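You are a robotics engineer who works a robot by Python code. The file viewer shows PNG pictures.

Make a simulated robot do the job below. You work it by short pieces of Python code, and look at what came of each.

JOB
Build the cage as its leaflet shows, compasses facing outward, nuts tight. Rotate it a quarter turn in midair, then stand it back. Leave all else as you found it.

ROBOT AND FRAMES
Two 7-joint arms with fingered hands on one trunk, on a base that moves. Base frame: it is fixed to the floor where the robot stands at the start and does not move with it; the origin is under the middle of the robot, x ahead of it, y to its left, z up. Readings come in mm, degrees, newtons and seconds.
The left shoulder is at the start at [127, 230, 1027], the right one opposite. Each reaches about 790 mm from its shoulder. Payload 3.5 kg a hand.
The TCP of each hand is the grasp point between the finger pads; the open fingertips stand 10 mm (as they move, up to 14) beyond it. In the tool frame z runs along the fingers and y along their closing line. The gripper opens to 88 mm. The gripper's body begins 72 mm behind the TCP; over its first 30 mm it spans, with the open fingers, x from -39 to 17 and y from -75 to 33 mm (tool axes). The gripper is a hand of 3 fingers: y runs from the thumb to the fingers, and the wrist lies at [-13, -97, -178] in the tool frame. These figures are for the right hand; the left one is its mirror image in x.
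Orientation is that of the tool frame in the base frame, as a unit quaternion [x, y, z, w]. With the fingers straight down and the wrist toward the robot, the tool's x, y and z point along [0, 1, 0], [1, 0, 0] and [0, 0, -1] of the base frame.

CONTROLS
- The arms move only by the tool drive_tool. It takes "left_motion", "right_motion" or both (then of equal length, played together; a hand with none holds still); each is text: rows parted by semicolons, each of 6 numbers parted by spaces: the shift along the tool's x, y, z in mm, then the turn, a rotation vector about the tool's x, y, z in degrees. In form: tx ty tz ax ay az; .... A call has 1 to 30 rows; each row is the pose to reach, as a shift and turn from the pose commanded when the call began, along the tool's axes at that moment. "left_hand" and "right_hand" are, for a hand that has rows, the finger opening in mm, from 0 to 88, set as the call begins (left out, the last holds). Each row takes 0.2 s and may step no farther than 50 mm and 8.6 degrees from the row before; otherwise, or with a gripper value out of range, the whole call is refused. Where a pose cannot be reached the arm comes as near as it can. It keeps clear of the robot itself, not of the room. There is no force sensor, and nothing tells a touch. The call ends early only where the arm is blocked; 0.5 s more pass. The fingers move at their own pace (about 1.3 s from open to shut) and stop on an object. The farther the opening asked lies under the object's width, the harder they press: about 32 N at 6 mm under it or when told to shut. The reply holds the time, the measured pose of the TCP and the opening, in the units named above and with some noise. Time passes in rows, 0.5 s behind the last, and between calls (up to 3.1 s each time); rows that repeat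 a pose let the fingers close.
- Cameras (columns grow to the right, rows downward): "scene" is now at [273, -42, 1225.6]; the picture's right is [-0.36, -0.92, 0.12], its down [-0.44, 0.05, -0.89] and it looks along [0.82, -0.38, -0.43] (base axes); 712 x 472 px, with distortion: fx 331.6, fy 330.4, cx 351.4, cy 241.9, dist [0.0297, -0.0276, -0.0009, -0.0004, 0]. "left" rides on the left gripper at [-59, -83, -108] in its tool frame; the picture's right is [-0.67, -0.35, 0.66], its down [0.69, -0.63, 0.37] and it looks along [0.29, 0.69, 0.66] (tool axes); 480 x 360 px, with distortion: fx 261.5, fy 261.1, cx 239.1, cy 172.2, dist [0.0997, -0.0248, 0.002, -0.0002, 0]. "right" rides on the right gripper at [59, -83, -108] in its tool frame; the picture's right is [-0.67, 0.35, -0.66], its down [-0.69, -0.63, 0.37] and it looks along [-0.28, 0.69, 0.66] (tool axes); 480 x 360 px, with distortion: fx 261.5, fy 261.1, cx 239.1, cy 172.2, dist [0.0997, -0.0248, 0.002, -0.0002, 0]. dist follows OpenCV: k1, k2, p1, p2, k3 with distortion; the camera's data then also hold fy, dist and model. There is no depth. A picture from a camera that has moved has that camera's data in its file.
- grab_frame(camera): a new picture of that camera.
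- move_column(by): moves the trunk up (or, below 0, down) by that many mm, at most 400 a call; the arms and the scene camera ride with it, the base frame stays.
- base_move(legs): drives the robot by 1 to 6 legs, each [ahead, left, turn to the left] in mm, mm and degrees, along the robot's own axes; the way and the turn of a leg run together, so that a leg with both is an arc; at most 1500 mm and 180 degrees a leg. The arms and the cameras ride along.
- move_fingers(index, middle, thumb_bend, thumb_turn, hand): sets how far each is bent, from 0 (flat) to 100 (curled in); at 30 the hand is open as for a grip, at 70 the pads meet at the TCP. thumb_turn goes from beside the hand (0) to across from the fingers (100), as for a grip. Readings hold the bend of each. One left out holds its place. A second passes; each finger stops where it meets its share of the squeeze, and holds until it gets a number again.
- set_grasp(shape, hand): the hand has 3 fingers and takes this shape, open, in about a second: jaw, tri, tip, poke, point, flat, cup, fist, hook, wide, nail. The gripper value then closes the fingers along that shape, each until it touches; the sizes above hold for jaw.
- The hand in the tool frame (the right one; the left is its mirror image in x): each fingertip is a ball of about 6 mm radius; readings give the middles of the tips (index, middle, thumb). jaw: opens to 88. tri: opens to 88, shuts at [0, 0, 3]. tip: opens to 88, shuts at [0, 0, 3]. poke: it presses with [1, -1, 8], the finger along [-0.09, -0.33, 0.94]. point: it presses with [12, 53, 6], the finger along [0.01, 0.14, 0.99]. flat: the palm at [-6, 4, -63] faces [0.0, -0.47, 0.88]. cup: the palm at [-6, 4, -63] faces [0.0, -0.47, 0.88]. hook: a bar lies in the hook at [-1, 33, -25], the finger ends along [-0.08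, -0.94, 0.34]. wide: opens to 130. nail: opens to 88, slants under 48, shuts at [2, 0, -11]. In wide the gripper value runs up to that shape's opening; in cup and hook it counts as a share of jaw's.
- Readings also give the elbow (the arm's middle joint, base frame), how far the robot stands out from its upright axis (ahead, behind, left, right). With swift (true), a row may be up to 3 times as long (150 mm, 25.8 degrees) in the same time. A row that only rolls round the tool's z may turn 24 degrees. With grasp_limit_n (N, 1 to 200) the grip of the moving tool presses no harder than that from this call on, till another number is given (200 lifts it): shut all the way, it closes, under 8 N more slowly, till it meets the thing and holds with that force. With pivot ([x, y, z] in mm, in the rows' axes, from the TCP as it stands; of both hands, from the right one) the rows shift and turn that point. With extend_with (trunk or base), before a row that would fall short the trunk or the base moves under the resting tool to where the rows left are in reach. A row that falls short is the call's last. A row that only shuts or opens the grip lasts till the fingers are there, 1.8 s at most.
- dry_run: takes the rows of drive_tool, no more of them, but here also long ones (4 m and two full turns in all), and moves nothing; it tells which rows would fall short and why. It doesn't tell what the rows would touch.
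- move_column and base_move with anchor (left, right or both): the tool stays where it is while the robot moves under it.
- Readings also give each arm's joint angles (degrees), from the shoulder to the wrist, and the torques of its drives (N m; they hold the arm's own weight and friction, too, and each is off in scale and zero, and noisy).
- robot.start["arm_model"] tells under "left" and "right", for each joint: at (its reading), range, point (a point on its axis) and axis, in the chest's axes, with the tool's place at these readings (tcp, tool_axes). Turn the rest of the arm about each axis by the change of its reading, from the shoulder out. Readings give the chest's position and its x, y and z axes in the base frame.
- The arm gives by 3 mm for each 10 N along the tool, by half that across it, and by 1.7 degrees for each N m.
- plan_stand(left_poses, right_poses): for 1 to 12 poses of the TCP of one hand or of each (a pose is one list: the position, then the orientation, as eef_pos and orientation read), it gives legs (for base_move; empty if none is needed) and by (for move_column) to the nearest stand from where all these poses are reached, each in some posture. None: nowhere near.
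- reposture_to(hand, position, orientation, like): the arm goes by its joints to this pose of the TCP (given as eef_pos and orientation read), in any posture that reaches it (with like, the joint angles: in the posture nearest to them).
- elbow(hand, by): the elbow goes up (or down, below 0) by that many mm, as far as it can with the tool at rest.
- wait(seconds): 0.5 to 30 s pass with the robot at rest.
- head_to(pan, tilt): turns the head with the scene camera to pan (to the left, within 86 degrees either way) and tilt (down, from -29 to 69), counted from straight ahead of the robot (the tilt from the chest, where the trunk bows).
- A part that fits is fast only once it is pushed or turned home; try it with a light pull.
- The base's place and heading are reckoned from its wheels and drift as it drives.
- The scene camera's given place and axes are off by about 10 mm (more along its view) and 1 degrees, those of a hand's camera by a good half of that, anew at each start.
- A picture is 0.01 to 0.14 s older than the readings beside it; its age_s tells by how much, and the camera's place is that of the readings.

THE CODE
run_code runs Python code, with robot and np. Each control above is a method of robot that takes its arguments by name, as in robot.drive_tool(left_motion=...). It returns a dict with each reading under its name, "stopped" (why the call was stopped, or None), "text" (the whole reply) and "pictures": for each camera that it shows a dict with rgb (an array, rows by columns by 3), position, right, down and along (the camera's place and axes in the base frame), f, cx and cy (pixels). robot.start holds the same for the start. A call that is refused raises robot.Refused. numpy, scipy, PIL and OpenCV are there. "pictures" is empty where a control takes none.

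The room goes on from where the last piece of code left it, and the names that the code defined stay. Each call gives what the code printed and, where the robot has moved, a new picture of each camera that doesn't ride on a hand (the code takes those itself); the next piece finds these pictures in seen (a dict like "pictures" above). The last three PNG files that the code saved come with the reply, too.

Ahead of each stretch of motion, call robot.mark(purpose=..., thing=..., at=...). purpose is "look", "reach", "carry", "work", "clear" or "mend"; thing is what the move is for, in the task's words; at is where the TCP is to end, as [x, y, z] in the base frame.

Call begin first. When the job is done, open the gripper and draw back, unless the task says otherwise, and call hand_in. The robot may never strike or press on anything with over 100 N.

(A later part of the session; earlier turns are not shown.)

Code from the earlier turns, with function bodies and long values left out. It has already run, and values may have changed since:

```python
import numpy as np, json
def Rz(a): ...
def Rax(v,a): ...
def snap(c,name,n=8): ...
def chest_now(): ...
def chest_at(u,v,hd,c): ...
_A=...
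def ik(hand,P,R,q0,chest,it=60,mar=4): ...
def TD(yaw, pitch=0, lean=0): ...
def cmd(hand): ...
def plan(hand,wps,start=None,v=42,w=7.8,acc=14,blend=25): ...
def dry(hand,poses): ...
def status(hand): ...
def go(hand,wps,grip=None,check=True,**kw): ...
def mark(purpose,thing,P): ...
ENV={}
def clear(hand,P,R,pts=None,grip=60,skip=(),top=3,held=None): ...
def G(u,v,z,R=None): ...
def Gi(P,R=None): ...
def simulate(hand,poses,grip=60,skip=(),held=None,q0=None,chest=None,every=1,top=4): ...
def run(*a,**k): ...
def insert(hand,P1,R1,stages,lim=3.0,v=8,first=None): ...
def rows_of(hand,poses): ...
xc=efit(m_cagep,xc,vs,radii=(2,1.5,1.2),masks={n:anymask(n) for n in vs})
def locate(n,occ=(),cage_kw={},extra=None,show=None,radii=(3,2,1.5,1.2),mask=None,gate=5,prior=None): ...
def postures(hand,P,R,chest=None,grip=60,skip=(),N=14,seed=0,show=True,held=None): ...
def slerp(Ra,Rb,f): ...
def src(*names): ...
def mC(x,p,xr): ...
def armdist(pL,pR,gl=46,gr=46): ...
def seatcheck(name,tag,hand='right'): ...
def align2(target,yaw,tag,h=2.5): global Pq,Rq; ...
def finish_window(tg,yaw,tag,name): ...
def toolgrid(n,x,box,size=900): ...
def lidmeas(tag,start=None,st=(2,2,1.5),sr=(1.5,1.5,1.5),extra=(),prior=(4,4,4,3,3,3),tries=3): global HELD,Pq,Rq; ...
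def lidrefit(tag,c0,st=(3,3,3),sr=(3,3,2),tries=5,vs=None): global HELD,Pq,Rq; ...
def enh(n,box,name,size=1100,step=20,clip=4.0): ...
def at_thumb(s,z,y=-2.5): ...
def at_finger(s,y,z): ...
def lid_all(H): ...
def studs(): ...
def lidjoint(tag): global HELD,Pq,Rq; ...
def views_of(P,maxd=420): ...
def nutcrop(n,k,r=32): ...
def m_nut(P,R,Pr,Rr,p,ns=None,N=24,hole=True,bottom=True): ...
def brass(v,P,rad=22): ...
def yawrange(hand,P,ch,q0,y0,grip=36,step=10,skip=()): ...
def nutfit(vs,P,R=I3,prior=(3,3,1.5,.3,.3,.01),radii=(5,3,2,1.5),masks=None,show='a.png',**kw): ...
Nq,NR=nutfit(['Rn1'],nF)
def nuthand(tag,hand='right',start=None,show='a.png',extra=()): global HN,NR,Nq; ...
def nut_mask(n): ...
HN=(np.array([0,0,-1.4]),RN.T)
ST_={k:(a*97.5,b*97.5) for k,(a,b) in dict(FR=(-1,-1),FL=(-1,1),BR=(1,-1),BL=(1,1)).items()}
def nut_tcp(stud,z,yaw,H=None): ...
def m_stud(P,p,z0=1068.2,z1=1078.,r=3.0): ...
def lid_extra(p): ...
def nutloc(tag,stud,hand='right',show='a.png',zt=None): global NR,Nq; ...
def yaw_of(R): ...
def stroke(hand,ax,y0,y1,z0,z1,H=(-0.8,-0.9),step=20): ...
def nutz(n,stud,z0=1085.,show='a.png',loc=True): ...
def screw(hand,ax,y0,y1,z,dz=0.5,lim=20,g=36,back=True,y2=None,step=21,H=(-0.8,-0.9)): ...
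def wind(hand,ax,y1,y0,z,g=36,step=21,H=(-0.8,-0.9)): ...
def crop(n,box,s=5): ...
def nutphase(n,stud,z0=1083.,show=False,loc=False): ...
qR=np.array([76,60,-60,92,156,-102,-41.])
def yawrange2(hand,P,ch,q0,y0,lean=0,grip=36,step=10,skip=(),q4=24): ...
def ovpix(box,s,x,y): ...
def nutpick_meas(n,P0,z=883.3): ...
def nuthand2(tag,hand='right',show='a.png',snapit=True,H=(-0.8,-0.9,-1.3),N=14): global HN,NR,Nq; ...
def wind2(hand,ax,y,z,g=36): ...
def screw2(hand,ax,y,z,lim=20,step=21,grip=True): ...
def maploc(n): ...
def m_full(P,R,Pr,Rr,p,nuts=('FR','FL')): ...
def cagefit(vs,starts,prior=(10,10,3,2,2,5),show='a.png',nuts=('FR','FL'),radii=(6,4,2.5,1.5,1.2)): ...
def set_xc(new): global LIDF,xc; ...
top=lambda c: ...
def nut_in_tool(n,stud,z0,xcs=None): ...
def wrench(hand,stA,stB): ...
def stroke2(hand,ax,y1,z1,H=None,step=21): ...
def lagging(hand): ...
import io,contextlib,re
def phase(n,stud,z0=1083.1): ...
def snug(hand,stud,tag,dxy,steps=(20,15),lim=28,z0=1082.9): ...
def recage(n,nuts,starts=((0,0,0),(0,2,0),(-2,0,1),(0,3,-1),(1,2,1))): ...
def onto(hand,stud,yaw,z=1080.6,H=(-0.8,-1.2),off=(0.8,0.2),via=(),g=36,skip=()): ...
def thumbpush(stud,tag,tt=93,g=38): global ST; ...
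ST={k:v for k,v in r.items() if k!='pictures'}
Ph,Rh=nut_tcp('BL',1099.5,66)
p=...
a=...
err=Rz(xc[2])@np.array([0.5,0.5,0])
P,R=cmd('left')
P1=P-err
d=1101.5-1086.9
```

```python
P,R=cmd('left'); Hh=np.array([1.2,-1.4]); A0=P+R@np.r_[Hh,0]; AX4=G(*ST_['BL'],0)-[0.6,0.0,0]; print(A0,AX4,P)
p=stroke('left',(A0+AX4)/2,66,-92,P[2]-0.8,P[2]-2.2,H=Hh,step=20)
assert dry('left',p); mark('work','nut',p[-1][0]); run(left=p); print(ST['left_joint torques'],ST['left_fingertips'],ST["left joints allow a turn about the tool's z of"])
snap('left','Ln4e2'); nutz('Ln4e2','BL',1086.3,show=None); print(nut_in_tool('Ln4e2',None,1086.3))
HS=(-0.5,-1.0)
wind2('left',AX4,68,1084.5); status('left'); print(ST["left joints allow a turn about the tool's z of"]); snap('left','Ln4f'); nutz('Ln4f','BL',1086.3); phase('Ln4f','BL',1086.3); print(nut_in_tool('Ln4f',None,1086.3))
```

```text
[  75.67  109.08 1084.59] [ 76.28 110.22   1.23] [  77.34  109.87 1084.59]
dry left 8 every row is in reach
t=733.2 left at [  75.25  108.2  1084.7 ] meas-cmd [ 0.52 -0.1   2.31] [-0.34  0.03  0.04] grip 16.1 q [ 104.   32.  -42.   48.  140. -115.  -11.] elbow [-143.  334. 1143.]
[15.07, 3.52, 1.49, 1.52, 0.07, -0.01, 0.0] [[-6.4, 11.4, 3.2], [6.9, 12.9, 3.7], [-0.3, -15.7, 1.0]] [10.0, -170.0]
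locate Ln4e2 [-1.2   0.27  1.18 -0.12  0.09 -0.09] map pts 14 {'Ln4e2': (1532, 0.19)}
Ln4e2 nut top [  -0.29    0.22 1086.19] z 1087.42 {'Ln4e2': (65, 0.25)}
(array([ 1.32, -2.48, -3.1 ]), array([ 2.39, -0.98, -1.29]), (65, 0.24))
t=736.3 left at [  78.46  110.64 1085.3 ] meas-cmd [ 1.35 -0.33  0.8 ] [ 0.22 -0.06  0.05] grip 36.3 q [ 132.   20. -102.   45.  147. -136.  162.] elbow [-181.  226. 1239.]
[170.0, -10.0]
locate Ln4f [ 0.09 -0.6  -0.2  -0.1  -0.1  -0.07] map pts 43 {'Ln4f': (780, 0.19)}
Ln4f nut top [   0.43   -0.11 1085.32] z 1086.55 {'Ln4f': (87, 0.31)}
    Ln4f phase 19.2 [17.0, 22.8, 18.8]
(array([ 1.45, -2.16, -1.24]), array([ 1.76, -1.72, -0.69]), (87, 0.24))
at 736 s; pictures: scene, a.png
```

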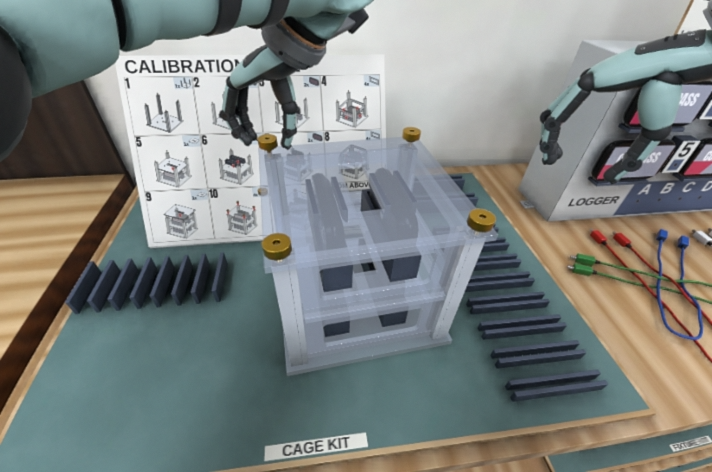

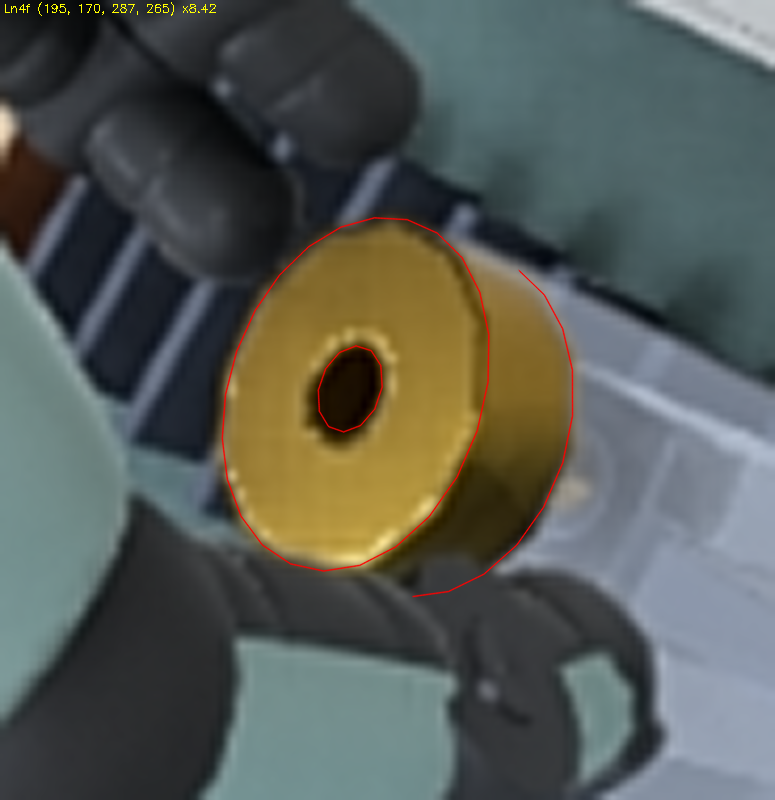

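```python
HS=(0.4,-1.0); z=1084.5
for i in range(9):
    screw2('left',AX4,-92,z-0.44,lim=12); z-=0.44
    if lagging('left'): print('resists'); break
    if i==8: break
    wind2('left',AX4,68,z); n='Ln4g%d'%i; snap('left',n)
    with contextlib.redirect_stdout(io.StringIO()) as s: nutz(n,'BL',z+1.8)
    print('  ',s.getvalue().splitlines()[-1],'in tool',nut_in_tool(n,None,z+1.8)[1])
snap('left','Ln4h'); nutz('Ln4h','BL',1083); phase('Ln4h','BL'); print(i,z)
```

```text
stroke end t=739.6 give [-0.33  0.27 -0.16] turn give -0.42 tq [0.19, 0.2, 0.09] w 17.3 [[-7.7, 13.1, 4.5], [6.5, 13.3, 3.1], [0.9, -16.8, 2.6]]
   Ln4g0 nut top [   0.38   -0.08 1084.87] z 1086.11 {'Ln4g0': (89, 0.29)} in tool [-0.2  -1.28 -0.71]
stroke end t=745.7 give [ 2.34 -0.95 -1.02] turn give -0.53 tq [0.56, 0.28, 0.16] w 17.8 [[-7.1, 13.1, 2.8], [7.8, 11.3, 1.6], [0.6, -16.1, 1.5]]
   Ln4g1 nut top [   0.31    0.   1084.32] z 1085.55 {'Ln4g1': (90, 0.33)} in tool [-0.54 -2.93 -1.66]
stroke end t=751.9 give [-0.98 -0.96  0.42] turn give -0.19 tq [0.01, -0.04, -0.07] w 16.9 [[-7.0, 13.0, 3.6], [6.7, 13.3, 3.5], [0.5, -17.0, 1.7]]
   Ln4g2 nut top [   0.22    0.03 1083.97] z 1085.2 {'Ln4g2': (91, 0.28)} in tool [-0.63 -1.   -2.42]
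stroke end t=758.9 give [ 1.   -1.2  -1.04] turn give -0.19 tq [0.67, 0.38, 0.16] w 17.3 [[-6.1, 13.2, 2.6], [8.4, 12.5, 2.6], [1.2, -17.3, 2.8]]
   Ln4g3 nut top [   0.17    0.03 1083.52] z 1084.75 {'Ln4g3': (90, 0.35)} in tool [-0.97 -1.95 -1.17]
stroke end t=765.5 give [ 0.47 -0.63 -0.2 ] turn give -0.30 tq [0.13, 0.13, 0.08] w 17.6 [[-8.0, 12.8, 2.7], [6.9, 12.7, 2.8], [-1.2, -15.8, 1.1]]
   Ln4g4 nut top [   0.23    0.02 1082.99] z 1084.22 {'Ln4g4': (90, 0.33)} in tool [-0.93 -2.01 -1.86]
stroke end t=771.8 give [ 1.29 -1.33 -1.06] turn give -0.42 tq [0.86, 0.47, 0.24] w 17.4 [[-6.7, 14.3, 3.4], [8.1, 10.9, 2.8], [0.9, -16.4, 1.5]]
   Ln4g5 nut top [   0.31    0.23 1082.34] z 1083.57 {'Ln4g5': (88, 0.28)} in tool [-0.97 -2.65 -1.83]
stroke end t=778.2 give [-0.24 -1.45 -0.82] turn give -0.30 tq [0.5, 0.17, 0.13] w 17.0 [[-6.9, 13.0, 3.5], [8.6, 11.4, 2.5], [0.0, -16.9, 2.6]]
   Ln4g6 nut top [   0.28   -0.09 1082.37] z 1083.6 {'Ln4g6': (89, 0.31)} in tool [-0.12 -1.54 -1.01]
stroke end t=784.9 give [-1.36 -0.71 -1.28] turn give -0.42 tq [0.29, 0.36, 0.07] w 18.5 [[-6.9, 12.5, 2.5], [7.3, 13.7, 2.9], [0.5, -16.8, 1.5]]
   Ln4g7 nut top [   0.12   -0.16 1081.92] z 1083.15 {'Ln4g7': (89, 0.35)} in tool [-0.56 -1.5  -0.93]
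stroke end t=791.4 give [ 1.09 -0.5  -0.04] turn give 0.04 tq [0.75, 0.06, 0.09] w 17.2 [[-7.3, 14.9, 2.6], [7.9, 11.2, 1.7], [-2.8, -16.1, 2.5]]
locate Ln4h [-0.56  0.75  0.66 -0.2   0.1  -0.04] map pts 11 {'Ln4h': (1468, 0.2)}
Ln4h nut top [  -0.24    0.31 1082.34] z 1083.58 {'Ln4h': (68, 0.25)}
    Ln4h phase 12.1 [13.0, 11.1, 11.9]
8 1080.5399999999995
at 791 s; pictures: scene, a.png
```

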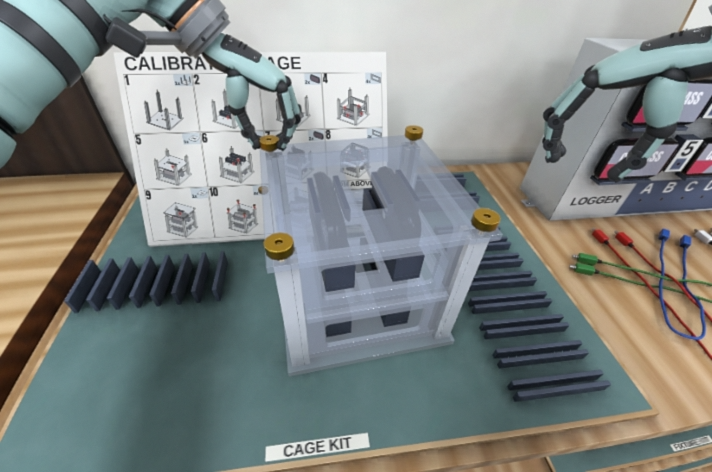

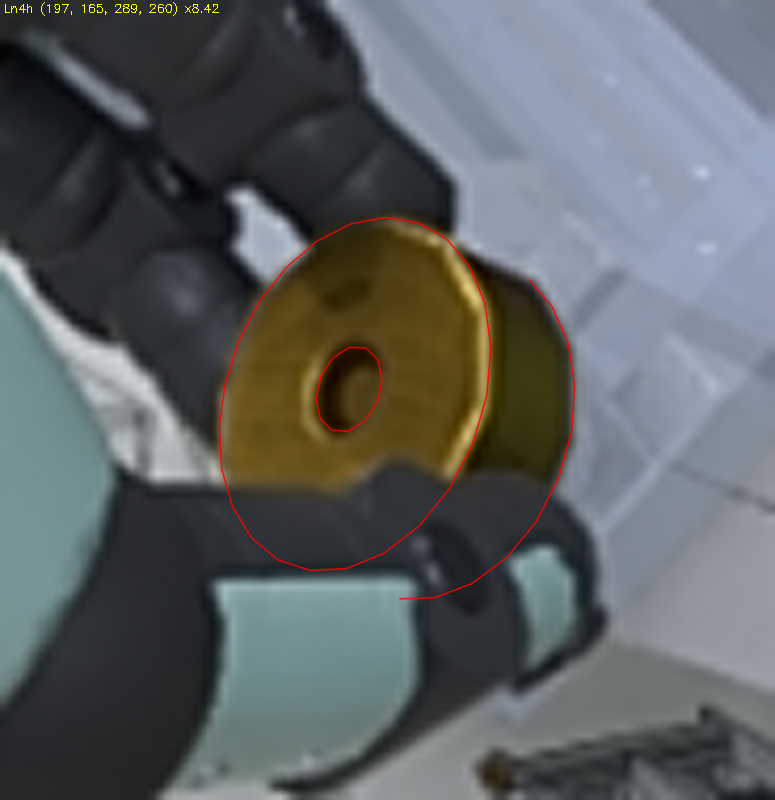

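```python
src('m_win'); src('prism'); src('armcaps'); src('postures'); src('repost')
for k in ('cr1','cr2','cr3','cr4','k1','k2','k3','k4','wL','wR','wL2','wR2','wF','deck','lid','base'):
    P,R,S=ENV[k]; print(k,np.round(Gi(P),1),np.round(np.abs((Rz(-xc[2])@R))@S,1))
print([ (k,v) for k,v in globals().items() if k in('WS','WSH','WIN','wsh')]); print(ST['stands out'],ST['trunk travel left (down, up)'],ST['robot x, y, heading'])
```

```text
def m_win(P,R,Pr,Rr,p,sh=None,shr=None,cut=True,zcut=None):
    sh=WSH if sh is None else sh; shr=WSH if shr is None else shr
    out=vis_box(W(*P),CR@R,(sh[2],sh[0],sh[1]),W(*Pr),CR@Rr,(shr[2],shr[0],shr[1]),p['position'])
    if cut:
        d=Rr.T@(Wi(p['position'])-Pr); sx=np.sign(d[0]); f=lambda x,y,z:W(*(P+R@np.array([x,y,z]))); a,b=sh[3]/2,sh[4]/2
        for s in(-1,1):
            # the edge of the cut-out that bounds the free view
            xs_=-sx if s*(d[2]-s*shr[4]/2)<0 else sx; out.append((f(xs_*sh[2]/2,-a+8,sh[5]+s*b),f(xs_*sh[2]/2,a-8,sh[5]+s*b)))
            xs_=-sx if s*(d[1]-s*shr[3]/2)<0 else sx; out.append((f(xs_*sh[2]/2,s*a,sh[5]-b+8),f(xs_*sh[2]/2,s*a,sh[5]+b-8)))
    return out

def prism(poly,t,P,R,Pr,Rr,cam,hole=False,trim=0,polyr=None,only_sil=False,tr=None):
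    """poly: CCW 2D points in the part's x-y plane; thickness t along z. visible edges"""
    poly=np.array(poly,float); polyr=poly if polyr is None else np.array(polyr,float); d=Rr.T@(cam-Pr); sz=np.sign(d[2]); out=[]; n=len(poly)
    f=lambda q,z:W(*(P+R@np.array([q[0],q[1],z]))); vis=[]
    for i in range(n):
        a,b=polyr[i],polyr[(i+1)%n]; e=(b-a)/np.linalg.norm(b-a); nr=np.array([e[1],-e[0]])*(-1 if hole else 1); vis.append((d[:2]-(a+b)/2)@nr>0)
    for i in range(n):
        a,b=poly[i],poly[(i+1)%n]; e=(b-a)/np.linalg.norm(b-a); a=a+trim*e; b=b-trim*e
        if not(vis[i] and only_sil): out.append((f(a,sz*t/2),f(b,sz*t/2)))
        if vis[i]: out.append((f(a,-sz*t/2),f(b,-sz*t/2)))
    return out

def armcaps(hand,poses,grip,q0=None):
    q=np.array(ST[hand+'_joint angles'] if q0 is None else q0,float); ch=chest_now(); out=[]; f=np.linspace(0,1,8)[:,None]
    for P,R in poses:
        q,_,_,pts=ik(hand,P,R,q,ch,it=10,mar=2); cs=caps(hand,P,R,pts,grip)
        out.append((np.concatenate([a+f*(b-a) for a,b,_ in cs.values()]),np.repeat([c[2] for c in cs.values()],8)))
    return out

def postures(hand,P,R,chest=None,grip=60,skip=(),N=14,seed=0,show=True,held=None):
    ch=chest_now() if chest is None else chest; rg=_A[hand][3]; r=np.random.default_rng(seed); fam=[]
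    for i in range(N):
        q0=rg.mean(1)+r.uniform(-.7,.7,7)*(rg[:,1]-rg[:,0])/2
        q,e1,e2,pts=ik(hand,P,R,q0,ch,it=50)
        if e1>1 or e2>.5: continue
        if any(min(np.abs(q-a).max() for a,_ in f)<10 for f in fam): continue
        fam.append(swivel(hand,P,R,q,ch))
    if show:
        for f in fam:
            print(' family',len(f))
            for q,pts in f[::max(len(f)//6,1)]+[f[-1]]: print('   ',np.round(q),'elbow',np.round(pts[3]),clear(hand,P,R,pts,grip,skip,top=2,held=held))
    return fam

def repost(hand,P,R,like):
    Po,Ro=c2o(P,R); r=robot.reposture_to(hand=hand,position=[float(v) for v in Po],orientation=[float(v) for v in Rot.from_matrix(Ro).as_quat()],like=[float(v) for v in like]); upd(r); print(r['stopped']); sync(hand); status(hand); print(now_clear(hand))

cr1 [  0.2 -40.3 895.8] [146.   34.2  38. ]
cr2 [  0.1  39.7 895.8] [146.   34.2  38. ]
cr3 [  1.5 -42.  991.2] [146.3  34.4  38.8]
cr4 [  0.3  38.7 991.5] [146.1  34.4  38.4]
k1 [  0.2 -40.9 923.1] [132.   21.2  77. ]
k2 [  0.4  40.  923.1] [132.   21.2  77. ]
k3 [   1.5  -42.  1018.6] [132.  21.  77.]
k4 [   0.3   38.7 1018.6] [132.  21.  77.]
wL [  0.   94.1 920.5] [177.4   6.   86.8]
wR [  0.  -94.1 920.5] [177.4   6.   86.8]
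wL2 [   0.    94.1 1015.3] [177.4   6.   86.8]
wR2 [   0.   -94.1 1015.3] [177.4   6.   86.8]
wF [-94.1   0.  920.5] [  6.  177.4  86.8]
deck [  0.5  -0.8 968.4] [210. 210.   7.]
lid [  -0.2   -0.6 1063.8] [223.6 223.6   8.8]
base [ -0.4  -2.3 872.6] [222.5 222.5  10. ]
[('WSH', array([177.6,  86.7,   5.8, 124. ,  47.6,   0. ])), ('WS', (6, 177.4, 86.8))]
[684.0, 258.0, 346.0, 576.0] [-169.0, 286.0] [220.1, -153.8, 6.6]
at 791 s; pictures: none, as the robot has not moved
```

```python
CAGEK=[k for k in ENV if k.startswith(('post','stud','nut','cr','k','w','deck','lid','base')) and k!='wall']
def gripR(hand,kind,beta):
    s=1 if hand=='right' else -1; b=np.radians(beta); z=np.array([0,s*np.cos(b),-np.sin(b)]); y=np.array([0,s*np.sin(b),np.cos(b)])*(1 if kind=='over' else -1)
    return np.c_[np.cross(y,z),y,z]
def gripP(hand,R,depth=13):
    s=1 if hand=='right' else -1; return np.array([0,-s*94.1,0])+R[:,2]*depth
C0=G(0,0,967.9); RC0=Rz(xc[2])
def hp(hand,Cp,Rc,Rg,depth=13): return Cp+Rc@gripP(hand,Rg,depth),Rc@Rg
rgm=_A['right'][3]
for kind,betas,sg in(('over',(20,30),1),('under',(0,-15),-1)):
  for beta in betas:
    for c in (70,170):
        ch=chest_at(-540,69,0,c)
        for hand in('right','left'):
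            Rg=gripR(hand,kind,beta); P,R=hp(hand,C0,RC0,Rg); fam=postures(hand,P,R,chest=ch,grip=47,skip=CAGEK,show=False,N=8); out=[]
            for f in fam:
                best=None
                for q,pts in f[::max(len(f)//5,1)]:
                    qq=q.copy(); err=0; cl=clear(hand,P,R,pts,47,CAGEK,top=1)[0]
                    for t in np.linspace(0,1,14):
                        Pp,Rp=hp(hand,C0+np.array([-40,20,125])*min(1,t*3),Rax([0,1,0],sg*90*max(0,t*1.3-.3))@Rz(xc[2]*(1-min(1,3*t))),Rg); qq,e1,e2,pts=ik(hand,Pp,Rp,qq,ch,it=10,mar=3); err=max(err,e1+3*e2)
                    sc=min(cl[0],40)-err*10
                    if best is None or sc>best[0]: best=(sc,round(err,1),np.round(q).astype(int).tolist(),np.round(qq).astype(int).tolist(),cl)
                out.append(best[1:])
            print(kind,beta,c,hand,out)
```

```text
over 20 70 right [(np.float64(0.0), [103, 56, -130, 72, 18, 114, 6], [136, 80, -142, 113, 45, 57, 113], (2, 'wrist', 'racks')), (np.float64(0.0), [108, 52, -143, 72, -73, -123, -97], [137, 80, -144, 113, -103, -58, -37], (2, 'wrist', 'racks'))]
over 20 70 left [(np.float64(0.0), [114, 46, -138, 92, 52, 95, -8], [139, 64, -142, 116, 70, 57, 97], (-4, 'wrist', 'stand')), (np.float64(0.0), [107, 51, -126, 93, -83, -84, -133], [135, 67, -136, 116, -84, -51, -54], (-4, 'wrist', 'stand'))]
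over 20 170 right [(np.float64(0.0), [60, 18, 26, 15, -141, 146, 18], [43, -8, 40, 97, -158, 133, 162], (2, 'wrist', 'racks')), (np.float64(152.6), [66, 18, 77, 6, 158, 154, 5], [76, 21, 80, 5, 158, 141, 108], (2, 'wrist', 'racks')), (np.float64(0.0), [62, 27, -52, 16, -139, -132, -63], [66, 73, -76, 98, -145, -44, -23], (2, 'wrist', 'racks'))]
over 20 170 left [(np.float64(0.0), [49, 32, -51, 61, -26, 71, 43], [66, 61, -72, 101, 16, 27, 137], (-4, 'wrist', 'stand')), (np.float64(0.0), [90, 27, -142, 61, -61, -109, -118], [115, 47, -144, 100, -71, -74, -53], (-4, 'wrist', 'stand'))]
over 30 70 right [(np.float64(0.0), [62, 59, -49, 75, -31, 84, 58], [79, 83, -68, 105, -1, 50, 156], (35, 'wrist', 'racks')), (np.float64(0.0), [63, 60, -51, 75, -160, -84, -75], [82, 84, -71, 105, -152, -50, 0], (35, 'wrist', 'racks'))]
over 30 70 left [(np.float64(0.0), [61, 53, -50, 96, -22, 41, 71], [89, 73, -75, 109, 10, 33, 155], (26, 'wrist', 'stand')), (np.float64(0.0), [98, 60, -105, 96, -113, -56, -130], [122, 70, -120, 108, -110, -50, -34], (26, 'wrist', 'stand'))]
over 30 170 right [(np.float64(0.0), [73, 40, -104, 36, -6, 114, 19], [101, 62, -129, 88, 31, 76, 107], (35, 'wrist', 'racks')), (np.float64(0.0), [80, 36, -131, 36, -83, -123, -87], [109, 56, -144, 88, -92, -86, -31], (35, 'wrist', 'racks'))]
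over 30 170 left [(np.float64(0.0), [71, 43, -92, 69, 15, 65, 26], [98, 56, -117, 92, 39, 59, 110], (26, 'wrist', 'stand')), (np.float64(0.0), [92, 34, -134, 68, -82, -89, -126], [111, 47, -139, 91, -85, -76, -41], (26, 'wrist', 'stand'))]
under 0 70 right [(np.float64(0.0), [60, 61, -32, 90, -88, 92, -90], [35, 61, -6, 127, -107, 33, -103], (54, 'idx0', 'table')), (np.float64(32.8), [124, -1, 135, 90, -12, -157, 97], [147, -5, 144, 128, 31, -161, 32], (54, 'idx0', 'table')), (np.float64(13.2), [122, 69, -131, 91, -158, -64, 89], [49, 86, -34, 128, -160, 2, -21], (54, 'idx0', 'table'))]
under 0 70 left [(np.float64(0.0), [75, 59, -56, 106, 123, -55, 162], [56, 63, -34, 130, 42, -29, 142], (54, 'idx0', 'table')), (np.float64(0.0), [71, 56, -49, 106, -92, 61, -48], [57, 64, -35, 130, -154, 28, -49], (54, 'idx0', 'table')), (np.float64(0.0), [132, 55, -134, 106, -142, -30, 75], [61, 67, -40, 130, -161, 26, -39], (54, 'idx0', 'table'))]
under 0 170 right [(np.float64(0.0), [46, 35, -15, 69, -123, 111, -111], [21, 21, 5, 113, -117, 63, -148], (54, 'idx0', 'table')), (np.float64(32.3), [92, -7, 117, 70, 19, -160, 110], [116, -16, 144, 114, 56, -161, 36], (54, 'idx0', 'table')), (np.float64(0.0), [97, 52, -128, 70, -149, -67, 78], [38, 69, -43, 114, -161, -7, -34], (54, 'idx0', 'table'))]
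under 0 170 left [(np.float64(0.0), [39, 7, -1, 87, -159, 114, -94], [24, 1, 2, 114, -139, 70, -149], (48, 'elb', 'table')), (np.float64(0.0), [39, 0, 6, 87, 94, -123, 162], [24, 13, -6, 114, 78, -57, 73], (46, 'elb', 'table')), (np.float64(0.0), [100, 46, -121, 88, -155, -30, 76], [43, 53, -44, 115, -160, 11, -52], (54, 'idx0', 'table'))]
under -15 70 right [(np.float64(0.0), [87, 74, -87, 88, -27, 70, -119], [49, 79, -30, 117, -27, 26, -169], (44, 'palm', 'racks')), (np.float64(0.0), [104, 72, -113, 88, -152, -70, 86], [90, 91, -82, 118, -134, -31, -27], (44, 'palm', 'racks'))]
under -15 70 left [(np.float64(0.0), [129, 51, -142, 105, 52, 48, -159], [73, 73, -55, 120, -16, 6, -169], (53, 'idx0', 'table')), (np.float64(0.0), [108, 64, -109, 106, -151, -29, 72], [77, 75, -60, 121, -159, -6, -18], (53, 'idx0', 'table'))]
under -15 170 right [(np.float64(0.0), [50, 44, -38, 62, -80, 93, -118], [28, 41, -10, 101, -80, 56, -164], (44, 'palm', 'racks')), (np.float64(0.0), [89, 49, -126, 62, -130, -82, 74], [77, 75, -92, 103, -124, -42, -41], (44, 'palm', 'racks'))]
under -15 170 left [(np.float64(0.0), [83, 49, -103, 85, 7, 36, -130], [45, 52, -42, 104, -50, 22, -165], (53, 'idx0', 'table')), (np.float64(0.0), [37, 20, -16, 83, 112, -84, 142], [30, 7, 3, 104, 101, -78, 63], (47, 'upper', 'desk')), (np.float64(0.0), [85, 49, -107, 84, -148, -37, 65], [59, 61, -63, 105, -159, -17, -29], (53, 'idx0', 'table'))]
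at 791 s; pictures: none, as the robot has not moved
```

```python
def grip2(hand,gam,sl,beta=0,depth=13):
    """gam: skew about the vertical (cage axes), sl: slide along the cut-out (turning sense as gam)"""
    s=1 if hand=='right' else -1; R=Rz(gam)@gripR(hand,'under',beta); return np.array([s*sl,-s*94.1,0])+R[:,2]*depth/np.cos(np.radians(gam)),R
QN={'right':np.array([60,61,-32,90,92,-92,90.]),'left':np.array([71,56,-49,106,88,-61,132.])}
def follow(hand,g,path,ch,q0=None):
    q=QN[hand].copy() if q0 is None else q0; out=[]
    for i,(Cp,Rc) in enumerate(path):
        P,R=Cp+Rc@g[0],Rc@g[1]; q,e1,e2,pts=ik(hand,P,R,q,ch,it=50 if i==0 and q0 is None else 10,mar=3); out.append((e1+3*e2,q.copy(),pts,P,R))
    return out
res=[]
for c in (70,170):
  ch=chest_at(-540,69,0,c)
  for sg in(1,-1):
    for gam,sl in((0,0),(15,30),(25,35)):
      for cu,cv in((-20,69),(-60,69),(-60,69-sg*60),(-20,69-sg*60)):
        path=[(C0+t*(np.array([cu,cv,1090.])-C0),Rz(xc[2]+sg*90*t)) for t in np.linspace(0,1,12)]; o={h:follow(h,grip2(h,-sg*gam,-sg*sl),path,ch) for h in('right','left')}
        e=[max(o['right'][i][0],o['left'][i][0]) for i in range(12)]; k=next((i for i,x in enumerate(e) if x>1.5),12)
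        print(c,sg,gam,sl,cu,cv,'ok to',round(90*(k-1)/11),'R',np.round(o['right'][k-1][1]).astype(int),'L',np.round(o['left'][k-1][1]).astype(int))
```

```text
70 1 0 0 -20 69 ok to 16 R [  73   48  -33   68  160 -121  147] L [ 133   65 -126  124  119    0  168]
70 1 0 0 -60 69 ok to 16 R [  71   49  -32   71  160 -120  147] L [ 135   64 -129  125  118    3  169]
70 1 0 0 -60 9 ok to 16 R [  71   50  -31   70  161 -122  147] L [ 137   61 -131  125  122    5  166]
70 1 0 0 -20 9 ok to 16 R [  69   44  -22   67  159 -132  155] L [ 135   62 -128  123  119    3  169]
70 1 15 30 -20 69 ok to 33 R [  72   42  -21   68  160 -135  160] L [ 134   70 -125  125  123   -5  167]
70 1 15 30 -60 69 ok to 33 R [  69   43  -19   73  160 -133  162] L [ 139   69 -130  128  123   -1  166]
70 1 15 30 -60 9 ok to 25 R [  69   61  -37   83  160 -105  144] L [108  72 -94 120 121 -24 168]
70 1 15 30 -20 9 ok to 25 R [  71   59  -38   79  160 -106  143] L [106  71 -91 117 123 -27 166]
70 1 25 35 -20 69 ok to 41 R [  77   47  -32   67  161 -123  151] L [ 131   74 -118  127  122  -12  169]
70 1 25 35 -60 69 ok to 41 R [  75   50  -33   74  161 -118  151] L [ 138   74 -126  131  121   -6  169]
70 1 25 35 -60 9 ok to 33 R [  70   61  -37   83  159 -103  145] L [108  73 -92 122 123 -27 167]
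70 1 25 35 -20 9 ok to 33 R [  73   59  -39   78  160 -105  144] L [101  71 -84 118 122 -32 169]
70 -1 0 0 -20 69 ok to 33 R [ 125   88 -116  130  119  -17  169] L [  85   38  -42   60  159 -117  145]
70 -1 0 0 -60 69 ok to 33 R [ 134   89 -126  133  118  -13  169] L [  82   40  -42   66  158 -114  146]
70 -1 0 0 -60 129 ok to 33 R [ 143   80 -137  133  119   -4  168] L [  81   42  -40   67  160 -118  147]
70 -1 0 0 -20 129 ok to 33 R [ 138   81 -131  130  121   -7  166] L [  83   40  -40   60  161 -120  146]
70 -1 15 30 -20 69 ok to 49 R [ 139   86 -128  131  123  -14  169] L [  83   35  -30   59  160 -131  155]
70 -1 15 30 -60 69 ok to 49 R [ 149   86 -139  135  122  -10  169] L [  81   40  -34   68  161 -123  154]
70 -1 15 30 -60 129 ok to 41 R [105  87 -90 128 124 -29 168] L [  80   54  -45   80  160 -102  145]
70 -1 15 30 -20 129 ok to 41 R [100  85 -83 124 125 -33 167] L [  82   51  -46   74  161 -105  144]
70 -1 25 35 -20 69 ok to -8 R [ 132   39  -97    5  161 -161  169] L [ 104   21  -21   21  161 -161  145]
70 -1 25 35 -60 69 ok to -8 R [ 133   41 -106    5  161 -161  169] L [  95   24  -22   42  161 -154  150]
70 -1 25 35 -60 129 ok to -8 R [ 135   33  -91    5  161 -161  169] L [  92   32  -26   47  161 -152  145]
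70 -1 25 35 -20 129 ok to -8 R [ 134   32 -106    5  161 -161  169] L [  99   28  -24   29  161 -159  142]
170 1 0 0 -20 69 ok to 16 R [  67   33  -37   39  151 -122  125] L [ 102   54 -119  109  104    5  168]
170 1 0 0 -60 69 ok to 25 R [  79   25  -40   15  157 -137  120] L [ 117   48 -134  119  135   25  142]
170 1 0 0 -60 9 ok to 25 R [  80   25  -40   11  159 -140  119] L [ 118   44 -135  118  136   27  143]
170 1 0 0 -20 9 ok to 16 R [  68   34  -37   38  152 -124  125] L [ 104   52 -119  109  114    6  159]
170 1 15 30 -20 69 ok to 33 R [  71   37  -48   42  159 -119  124] L [ 104   59 -117  112  107    2  168]
170 1 15 30 -60 69 ok to 41 R [  75   30  -41   32  161 -135  128] L [ 119   54 -134  124  141   23  135]
170 1 15 30 -60 9 ok to 41 R [  74   31  -35   29  161 -142  130] L [ 125   43 -140  122  134   31  148]
170 1 15 30 -20 9 ok to 33 R [  71   38  -46   40  161 -122  124] L [ 111   52 -125  111  109    9  167]
170 1 25 35 -20 69 ok to 41 R [  73   37  -51   42  161 -115  124] L [  99   63 -110  114  106   -5  168]
170 1 25 35 -60 69 ok to 49 R [  75   30  -40   34  159 -132  130] L [ 121   56 -135  127  139   22  137]
170 1 25 35 -60 9 ok to 49 R [  74   31  -35   32  160 -140  132] L [ 128   44 -140  125  133   30  149]
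170 1 25 35 -20 9 ok to 41 R [  72   38  -47   39  161 -121  125] L [ 110   55 -122  113  109    6  167]
170 -1 0 0 -20 69 ok to 33 R [ 86  75 -99 117 103 -11 167] L [  81   20  -50   22  158 -120  119]
170 -1 0 0 -60 69 ok to 33 R [  98   75 -115  120  101   -2  168] L [  76   27  -50   38  156 -114  123]
170 -1 0 0 -60 129 ok to 33 R [ 112   65 -132  120  106   12  163] L [  75   29  -50   39  157 -116  123]
170 -1 0 0 -20 129 ok to 33 R [ 105   67 -122  117  105    4  166] L [  80   23  -50   24  159 -122  120]
170 -1 15 30 -20 69 ok to 49 R [ 105   73 -119  120  105   -1  169] L [  81   24  -48   26  160 -125  124]
170 -1 15 30 -60 69 ok to 57 R [ 126   64 -142  132  142   25  133] L [  87   17  -40   11  161 -142  125]
170 -1 15 30 -60 129 ok to 41 R [ 56  68 -57 115 106 -40 169] L [ 72  43 -59  61 159 -97 124]
170 -1 15 30 -20 129 ok to 49 R [ 119   60 -135  119  110   14  166] L [  79   27  -46   27  161 -129  125]
170 -1 25 35 -20 69 ok to -8 R [ 145   34 -144  140  161   55  147] L [  91   20  -47   19  161 -139  117]
170 -1 25 35 -60 69 ok to -8 R [ 149   28 -144  141  161   59  152] L [  90   16  -37   17  161 -153  126]
170 -1 25 35 -60 129 ok to -8 R [ 159   12 -144  140  161   59  169] L [  88   22  -34   19  161 -158  127]
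170 -1 25 35 -20 129 ok to -8 R [ 155   14 -144  133  161   52  169] L [  89   24  -43   19  161 -147  119]
at 791 s; pictures: none, as the robot has not moved
```

```python
def gpose(hand,back=0,Cp=None,Rc=None,sl=0):
    g=grip2(hand,0,sl); Cp=G(0,0,967.9) if Cp is None else Cp; Rc=Rz(xc[2]) if Rc is None else Rc
    R=Rc@g[1]; return Cp+Rc@g[0]-R[:,2]*back,R
ENV['nutBL']=(G(*ST_['BL'],1075.5),Rz(xc[2]),np.array([25,25,15.]))
P,R=cmd('left'); PL,RLg=gpose('left',75); Rm_=slerp(TD(5),Rax([0,1,0],90)@RLg,.5) if True else None
print(np.round(Rm_,2),np.round(RLg,2))
pl=[(P,R)]+plan('left',[(P+[0,0,32],R,20,10),(np.array([20,215,1085.]),Rm_,42,60),(PL,RLg)],w=8.2)
q=simulate('left',pl,grip=50,skip=('nutBL','studBL')); dry('left',pl)
ql=np.array(ST['left_joint angles'])
for Pp,Rp in pl[::3]+pl[-1:]:
    ql,e1,e2,pts=ik('left',Pp,Rp,ql,chest_now(),it=25,mar=2); print(np.round(Pp),np.round(ql),np.round(pts[3]))
print(yawrange2('right',G(*ST_['BL'],1082),chest_now(),qR,40,step=5,skip=('lid','studBL','postBL','nutBL'),q4=24))
```

```text
[[-0.76 -0.03 -0.65]
 [ 0.41  0.76 -0.51]
 [ 0.51 -0.65 -0.56]] [[-1.    0.    0.09]
 [-0.09  0.   -1.  ]
 [ 0.   -1.    0.  ]]
sim 34 rows, ik err 100.9 q [ 56.  61. -32. 108. 128. -73. 161.] elbow [-257.  527.  996.] [(2, 'mid1', 'lid', 0), (11, 'idx1', 'lid', 10), (11, 'idx1', 'wB2', 0), (18, 'idx1', 'postBL', 0)]
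dry left 30 left hand would fall short: row 16, 17, 18, 19, 20, 21, 22, 23, 24, 25, 26, 27, 28 (row 16: joint 5 at its end (1 is at the shoulder); short by 8.0 mm and 10.0 degrees; another posture of the arm reaches the last pose; with extend_with the robot looks for a place from which the rows are in reach)
[  77.  109. 1081.] [ 103.   30.  -37.   45.  137. -119.  -10.] [-139.  321. 1134.]
[  75.  112. 1112.] [ 107.   28.  -32.   41.  135. -125.   -2.] [-142.  306. 1154.]
[  67.  127. 1108.] [ 108.   31.  -39.   46.  134. -126.   23.] [-143.  320. 1159.]
[  59.  142. 1104.] [ 111.   33.  -50.   47.  138. -130.   46.] [-147.  323. 1175.]
[  51.  157. 1100.] [ 116.   34.  -62.   43.  147. -136.   69.] [-152.  317. 1192.]
[  43.  172. 1096.] [ 120.   32.  -75.   36.  162. -146.   93.] [-155.  302. 1205.]
[  35.  187. 1092.] [ 115.   33.  -66.   39.  162. -159.  125.] [-150.  316. 1187.]
[  27.  202. 1088.] [ 113.   42.  -71.   53.  162. -151.  145.] [-155.  363. 1184.]
[  17.  210. 1076.] [ 105.   50.  -64.   65.  162. -144.  167.] [-164.  410. 1160.]
[   1.  192. 1036.] [  92.   56.  -54.   77.  162. -126.  170.] [-180.  457. 1114.]
[-16. 171. 994.] [ 79.  67. -53.  97. 148. -84. 156.] [-225.  516. 1081.]
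[-26. 159. 969.] [ 70.  72. -54. 109. 137. -56. 148.] [-255.  542. 1065.]
[-26. 159. 969.] [ 72.  73. -58. 109. 138. -54. 146.] [-254.  542. 1075.]
[(90, 'ik', [112, 18, -41, 30, 132, -110, -15]), (-50, 'ik', [129, 6, -87, 29, 127, -131, 141])]
at 791 s; pictures: scene
```

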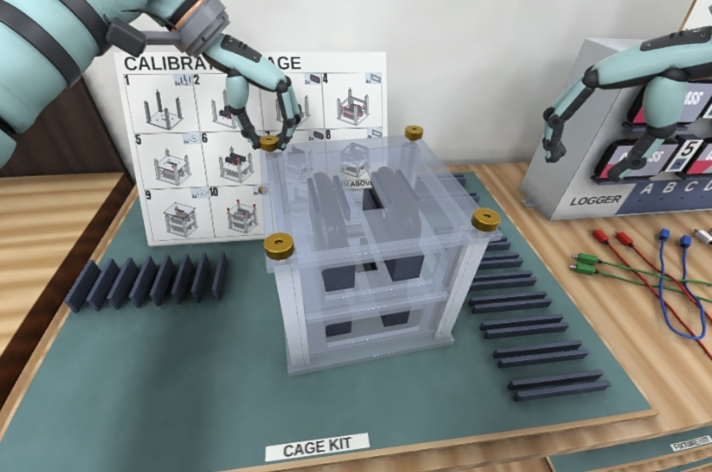

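```python
def turnpath(Cm,n=20,sg=-1):
    C0=G(0,0,967.9); out=[(C0+t*(Cm-C0),Rz(xc[2]*(1-t))) for t in np.linspace(0,1,6)]
    return out+[(Cm,Rax([0,1,0],sg*92*t)) for t in np.linspace(0,1,n)[1:]]
for c in (70,120,170):
  ch=chest_at(-540,69,0,c)
  for Cm in(np.array([-10,20,1095.]),):
    for hand,gams in(('right',(0,-10,-20)),('left',(0,10))):
        for gam in gams:
            o=follow(hand,grip2(hand,gam,0),turnpath(Cm),ch); Q=np.array([x[1] for x in o]); mg=np.minimum(Q-rgm[:,0],rgm[:,1]-Q).min(0)
            print(c,hand,gam,'err %.1f'%max(x[0] for x in o),'q0',np.round(Q[0]).astype(int),'lifted',np.round(Q[5]).astype(int),'end',np.round(Q[-1]).astype(int),'margin',np.round(mg).astype(int),'elb',np.round(o[0][2][3]),min(clear(hand,x[3],x[4],x[2],47,CAGEK,top=1)[0] for x in o))
print(clear('right',*(lambda g:(G(0,0,967.9)+Rz(xc[2])@g[0],Rz(xc[2])@g[1]))(grip2('right',-15,0)),None,66,('wR','wR2'),top=5))
```

```text
70 right 0 err 0.0 q0 [ 62  63 -36  90 149 -90 143] lifted [ 75  69 -35  95 154 -90 160] end [ 39  50  -3 118  96 -43  84] margin [ 95  73 111  26  10  74  12] elb [-250. -388. 1018.] (15, 'upper', 'table')
70 right -10 err 0.0 q0 [ 61  70 -41  99 143 -72 145] lifted [ 77  76 -40 103 147 -75 164] end [ 38  57 -12 117 103 -20  73] margin [ 93  69 106  23  17  89   8] elb [-268. -408. 1038.] (39, 'elb', 'table')
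70 right -20 err 0.0 q0 [ 68  78 -54 107 139 -52 146] lifted [ 85  84 -54 110 140 -59 168] end [ 41  64 -24 117  27   6 144] margin [ 85  59  93  19  24 105   4] elb [-282. -422. 1080.] (54, 'idx0', 'table')
70 left 0 err 0.0 q0 [ 89  64 -74 107 133 -43 150] lifted [100  67 -68  98 153 -65 153] end [ 66  65 -45 121  31 -19 149] margin [70 73 73 22 11 99 18] elb [-208.  497. 1100.] (26, 'mid0', 'nutBL')
70 left 10 err 0.0 q0 [ 111   66 -104  113  133  -17  151] lifted [116  72 -90 105 154 -45 151] end [ 135   59 -139  120  101   68   68] margin [22 71  4 21 10 96 21] elb [-210.  481. 1179.] (26, 'mid0', 'nutBL')
120 right 0 err 0.0 q0 [ 54  53 -33  81 143 -94 139] lifted [ 64  61 -32  91 147 -92 157] end [ 32  35  -1 111  99 -51  70] margin [ 98  58 114  32  17  70  15] elb [-264. -362. 1032.] (32, 'elb', 'table')
120 right -10 err 0.0 q0 [ 53  60 -38  90 137 -76 141] lifted [ 65  68 -37  99 140 -75 160] end [ 30  40  -7 109 109 -34  58] margin [ 96  63 109  30  24  88  12] elb [-282. -387. 1049.] (36, 'elb', 'table')
120 right -20 err 0.0 q0 [ 54  66 -45  98 130 -58 145] lifted [ 68  74 -45 107 131 -60 167] end [ 43  64 -41 109  47  21 113] margin [102  71 102  25  33 104   5] elb [-295. -405. 1072.] (54, 'idx0', 'table')
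120 left 0 err 0.0 q0 [ 74  56 -68  98 128 -46 146] lifted [ 86  60 -63  94 147 -65 150] end [ 54  56 -43 114  38 -14 128] margin [84 79 79 29 17 99 22] elb [-225.  484. 1101.] (26, 'mid0', 'nutBL')
120 left 10 err 0.0 q0 [ 93  60 -95 106 126 -20 149] lifted [ 99  66 -83 102 146 -44 149] end [ 48  50 -40 112  12  -6 150] margin [ 63  73  47  27  18 120   3] elb [-217.  478. 1176.] (26, 'mid0', 'nutBL')
170 right 0 err 0.0 q0 [ 50  44 -31  70 137 -97 133] lifted [ 57  53 -30  85 140 -93 152] end [ 27  26   1 103 102 -56  57] margin [ 93  49 116  39  24  67  20] elb [-276. -332. 1058.] (54, 'idx0', 'table')
170 right -10 err 0.0 q0 [ 46  49 -34  80 132 -81 136] lifted [ 55  58 -33  94 133 -78 157] end [ 25  26  -2 100 113 -46  47] margin [ 91  49 113  37  31  83  15] elb [-296. -357. 1060.] (50, 'elb', 'table')
170 right -20 err 0.0 q0 [ 45  55 -40  89 125 -63 141] lifted [ 56  65 -40 102 124 -62 164] end [ 24  23  -3  97 125 -42  37] margin [ 90  46 107  33  39 101   8] elb [-310. -379. 1075.] (36, 'elb', 'table')
170 left 0 err 0.0 q0 [ 61  47 -61  88 124 -52 142] lifted [ 73  53 -57  88 140 -68 147] end [ 47  50 -45 105  55  -6 101] margin [97 70 86 36 24 96 25] elb [-248.  464. 1099.] (26, 'mid0', 'nutBL')
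170 left 10 err 0.0 q0 [ 69  52 -75  96 114 -32 153] lifted [ 79  59 -68  96 133 -50 153] end [ 43  45 -43 102  19   3 132] margin [ 91  68  72  34  31 114  15] elb [-243.  475. 1139.] (26, 'mid0', 'nutBL')
[(12, 'thumb1', 'cr3'), (17, 'mid1', 'cr1'), (18, 'mid1', 'k1'), (18, 'palm', 'deck'), (18, 'thumb1', 'k3')]
at 791 s; pictures: none, as the robot has not moved
```

```python
P,R=cmd('left'); PL,RLg=gpose('left',75); Rm_=slerp(TD(0),Rax([0,1,0],-90)@RLg,.75)
pl=[(P,R)]+plan('left',[(P+[0,0,32],R,20,10),(np.array([0,215,1060.]),Rm_,42,70),(PL,RLg)],w=8.3)
q=simulate('left',pl,grip=50,skip=('nutBL','studBL')); dry('left',pl)
ql=np.array(ST['left_joint angles'])
for Pp,Rp in pl[::3]+pl[-1:]:
    ql,e1,e2,pts=ik('left',Pp,Rp,ql,chest_now(),it=25,mar=2); print(np.round(Pp),np.round(ql),np.round(pts[3]))
R1=TD(70); Pn=np.r_[G(*ST_['BL'],0)[:2]-[0.8,0.2],1080.6]-R1@[-0.3,-1.2,0]
pr=plan('right',[(Pn+[0,0,30],R1,30,8),(Pn,R1,9)]); pr=[cmd('right')]*(len(pl)-len(pr))+pr; simulate('right',pr,grip=38,skip=('nutBL','studBL')); dry('right',pr); print(armdist(pl,pr))
```

```text
sim 30 rows, ik err 0.0 q [ 86.  77. -77. 109. 148. -46. 135.] elbow [-251.  538. 1119.] [(2, 'mid1', 'lid', 0), (11, 'idx1', 'wB2', 0), (18, 'idx1', 'postBL', 0), (24, 'idx1', 'wL2', 0)]
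dry left 30 every row is in reach
[  77.  109. 1081.] [ 103.   30.  -37.   45.  137. -119.  -10.] [-139.  321. 1134.]
[  73.  114. 1110.] [ 105.   29.  -29.   43.  136. -124.   -2.] [-140.  317. 1142.]
[  57.  137. 1099.] [  91.   36.  -22.   62.  134. -113.   16.] [-146.  377. 1082.]
[  40.  160. 1088.] [ 76.  41. -14.  79. 128. -99.  33.] [-172.  427. 1023.]
[  24.  182. 1076.] [ 61.  45.  -7.  95. 119. -84.  51.] [-214.  467.  972.]
[   7.  205. 1065.] [ 47.  49.  -3. 110. 106. -70.  74.] [-265.  502.  939.]
[  -4.  207. 1046.] [ 43.  55.  -6. 116.  99. -66. 102.] [-287.  525.  947.]
[ -11.  192. 1022.] [ 48.  61. -16. 116. 105. -68. 125.] [-281.  537.  978.]
[-17. 178. 999.] [ 55.  66. -29. 113. 116. -65. 141.] [-271.  544. 1013.]
[-24. 164. 976.] [ 64.  70. -44. 110. 130. -61. 150.] [-259.  542. 1044.]
[-26. 159. 969.] [ 69.  72. -53. 109. 136. -57. 149.] [-255.  541. 1062.]
sim 30 rows, ik err 0.0 q [110.  29. -58.  53. 128. -90.   6.] elbow [-145. -167. 1162.] [(1, 'thumb1', 'lid', 29), (11, 'thumb1', 'wB2', 29), (12, 'thumb1', 'postBL', 29), (16, 'thumb1', 'wL2', 29)]
dry right 30 every row is in reach
[253, 251, 249, 253, 261, 269, 279, 289, 298, 306, 315, 324, 334, 331, 318, 300, 280, 256, 230, 206, 182, 161, 145, 134, 130, 131, 126, 124, 123, 120]
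at 791 s; pictures: scene
```

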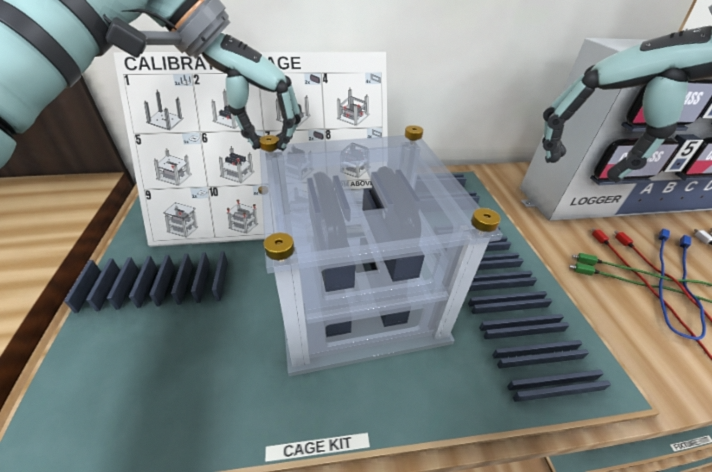

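```python
print(ENV['desk'],ENV['table'])
for f,ym,Pm_ in((.75,0,[0,215,1060.]),(.6,10,[-10,215,1060.]),(.5,20,[-30,225,1050.]),(.5,10,[-20,215,1030.]),(.4,20,[-40,230,1030.])):
    Rm_=slerp(TD(ym),Rax([0,1,0],-90+ym)@RLg,f); pl=[(P,R)]+plan('left',[(P+[0,0,32],R,20,10),(np.array(Pm_),Rm_,42,70),(PL,RLg)],w=8.3)
    ql=np.array(ST['left_joint angles']); zs=[];Q=[];cl=[];er=0
    for Pp,Rp in pl:
        ql,e1,e2,pts=ik('left',Pp,Rp,ql,chest_now(),it=10,mar=2); zs.append(pts[3][2]);Q.append(ql);er=max(er,e1); cl.append(clear('left',Pp,Rp,pts,50,CAGEK+['nutBL'],top=1)[0])
    print(f,ym,len(pl),round(er,1),'min elbow z',round(min(zs)),'max j5',np.round(np.max(Q,0)[4]),min(cl),min(clear('left',Pp,Rp,None,50,top=1)[0] for Pp,Rp in pl[5:]),np.round(Q[-1])); dry('left',pl)
r=robot.dry_run(left_motion=rows_of('left',pl[:18])); print(r['text'])
```

```text
(array([  0, 937, 860]), array([[1., 0., 0.],
       [0., 1., 0.],
       [0., 0., 1.]]), array([ 700, 1000,   42])) (array([  51.5 , -400.  ,  848.35]), array([[1., 0., 0.],
       [0., 1., 0.],
       [0., 0., 1.]]), array([ 613. , 1640. ,   40.7]))
0.75 0 30 0.0 min elbow z 1073 max j5 148.0 (32, 'idx0', 'stand') (5, 'mid1', 'nutBL') [ 86.  77. -77. 109. 148. -46. 135.]
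dry left 30 every row is in reach
0.6 10 29 0.0 min elbow z 1100 max j5 147.0 (32, 'idx0', 'stand') (3, 'mid1', 'nutBL') [ 80.  76. -68. 109. 143. -49. 140.]
dry left 29 every row is in reach
0.5 20 29 0.0 min elbow z 1100 max j5 147.0 (32, 'idx0', 'stand') (0, 'mid1', 'nutBL') [ 80.  75. -68. 109. 143. -49. 140.]
dry left 29 every row is in reach
0.5 10 29 0.0 min elbow z 1095 max j5 147.0 (32, 'idx0', 'stand') (-5, 'mid1', 'nutBL') [ 78.  75. -66. 109. 142. -50. 141.]
dry left 29 every row is in reach
0.4 20 30 0.0 min elbow z 1098 max j5 147.0 (32, 'idx0', 'stand') (-3, 'mid1', 'nutBL') [ 79.  75. -67. 109. 143. -50. 141.]
dry left 30 every row is in reach
every row is in reach
left fingertips at the last pose, as now bent (base frame): [[718.0, 59.0, 1029.0], [709.0, 69.0, 1021.0], [689.0, 52.0, 1034.0]]
at 791 s; pictures: scene
```

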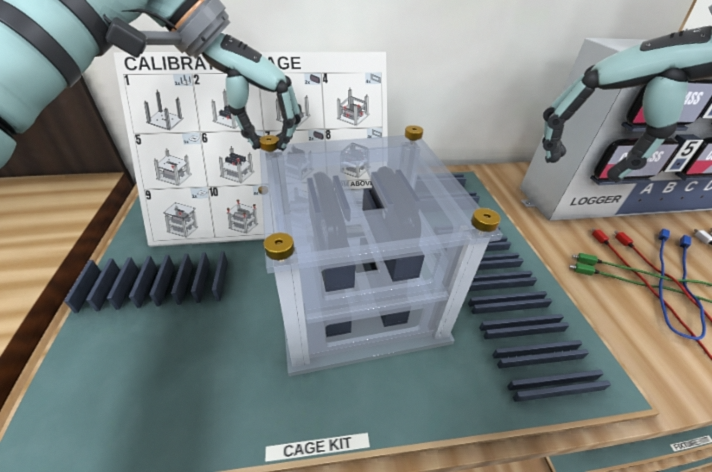

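```python
Rm_=slerp(TD(10),Rax([0,1,0],-80)@RLg,.6); pl=[(P,R)]+plan('left',[(P+[0,0,42],R,25,10),(np.array([-10,215,1065.]),Rm_,42,70),(PL,RLg)],w=8.3)
pr=plan('right',[(Pn+[0,0,30],R1,30,8),(Pn,R1,9)]); pr=[cmd('right')]*(len(pl)-len(pr))+pr
print(len(pl),min(clear('left',Pp,Rp,None,50,top=1)[0] for Pp,Rp in pl[5:]),min(armdist(pl,pr))); assert dry('left',pl) and dry('right',pr)
mark('reach','nut',Pn); run(left=pl,right=pr,lg=50,rg=36,grasp_limit_n=20)
snap('right','Rn4i'); nutz('Rn4i','BL',1082.9); ph=phase('Rn4i','BL',1082.9); print(nut_in_tool('Rn4i',None,1082.9),ST['right_fingertips'])
```

```text
29 (10, 'mid1', 'nutBL') 120
dry left 29 every row is in reach
dry right 29 every row is in reach
t=799.4 left at [-25.92 161.1  970.3 ] meas-cmd [-0.26  1.61  1.17] [-0.   -0.08 -0.02] grip 50.0 q [ 76.  75. -63. 110. 140. -51. 143.] elbow [-258.  545. 1091.]
t=799.4 right at [  75.71  111.26 1079.9 ] meas-cmd [-0.49  0.01 -0.7 ] [-0.2   0.16  0.26] grip 36.6 q [111.  30. -59.  55. 129. -89.   6.] elbow [-145. -170. 1164.]
locate Rn4i [ 1.03 -0.75  0.28 -0.11  0.04 -0.11] map pts 38 {'Rn4i': (719, 0.16)}
Rn4i nut top [  -0.71   -0.26 1081.65] z 1082.89 {'Rn4i': (83, 0.25)}
    Rn4i phase 12.4 [11.9, 12.6, 12.7]
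(array([-1.55, -2.29, -1.52]), array([-2.08, -1.56, -0.63]), (82, 0.21)) [[7.6, 23.6, 2.7], [-6.7, 23.4, 3.0], [-0.3, -24.6, 2.1]]
at 799 s; pictures: scene, a.png
```

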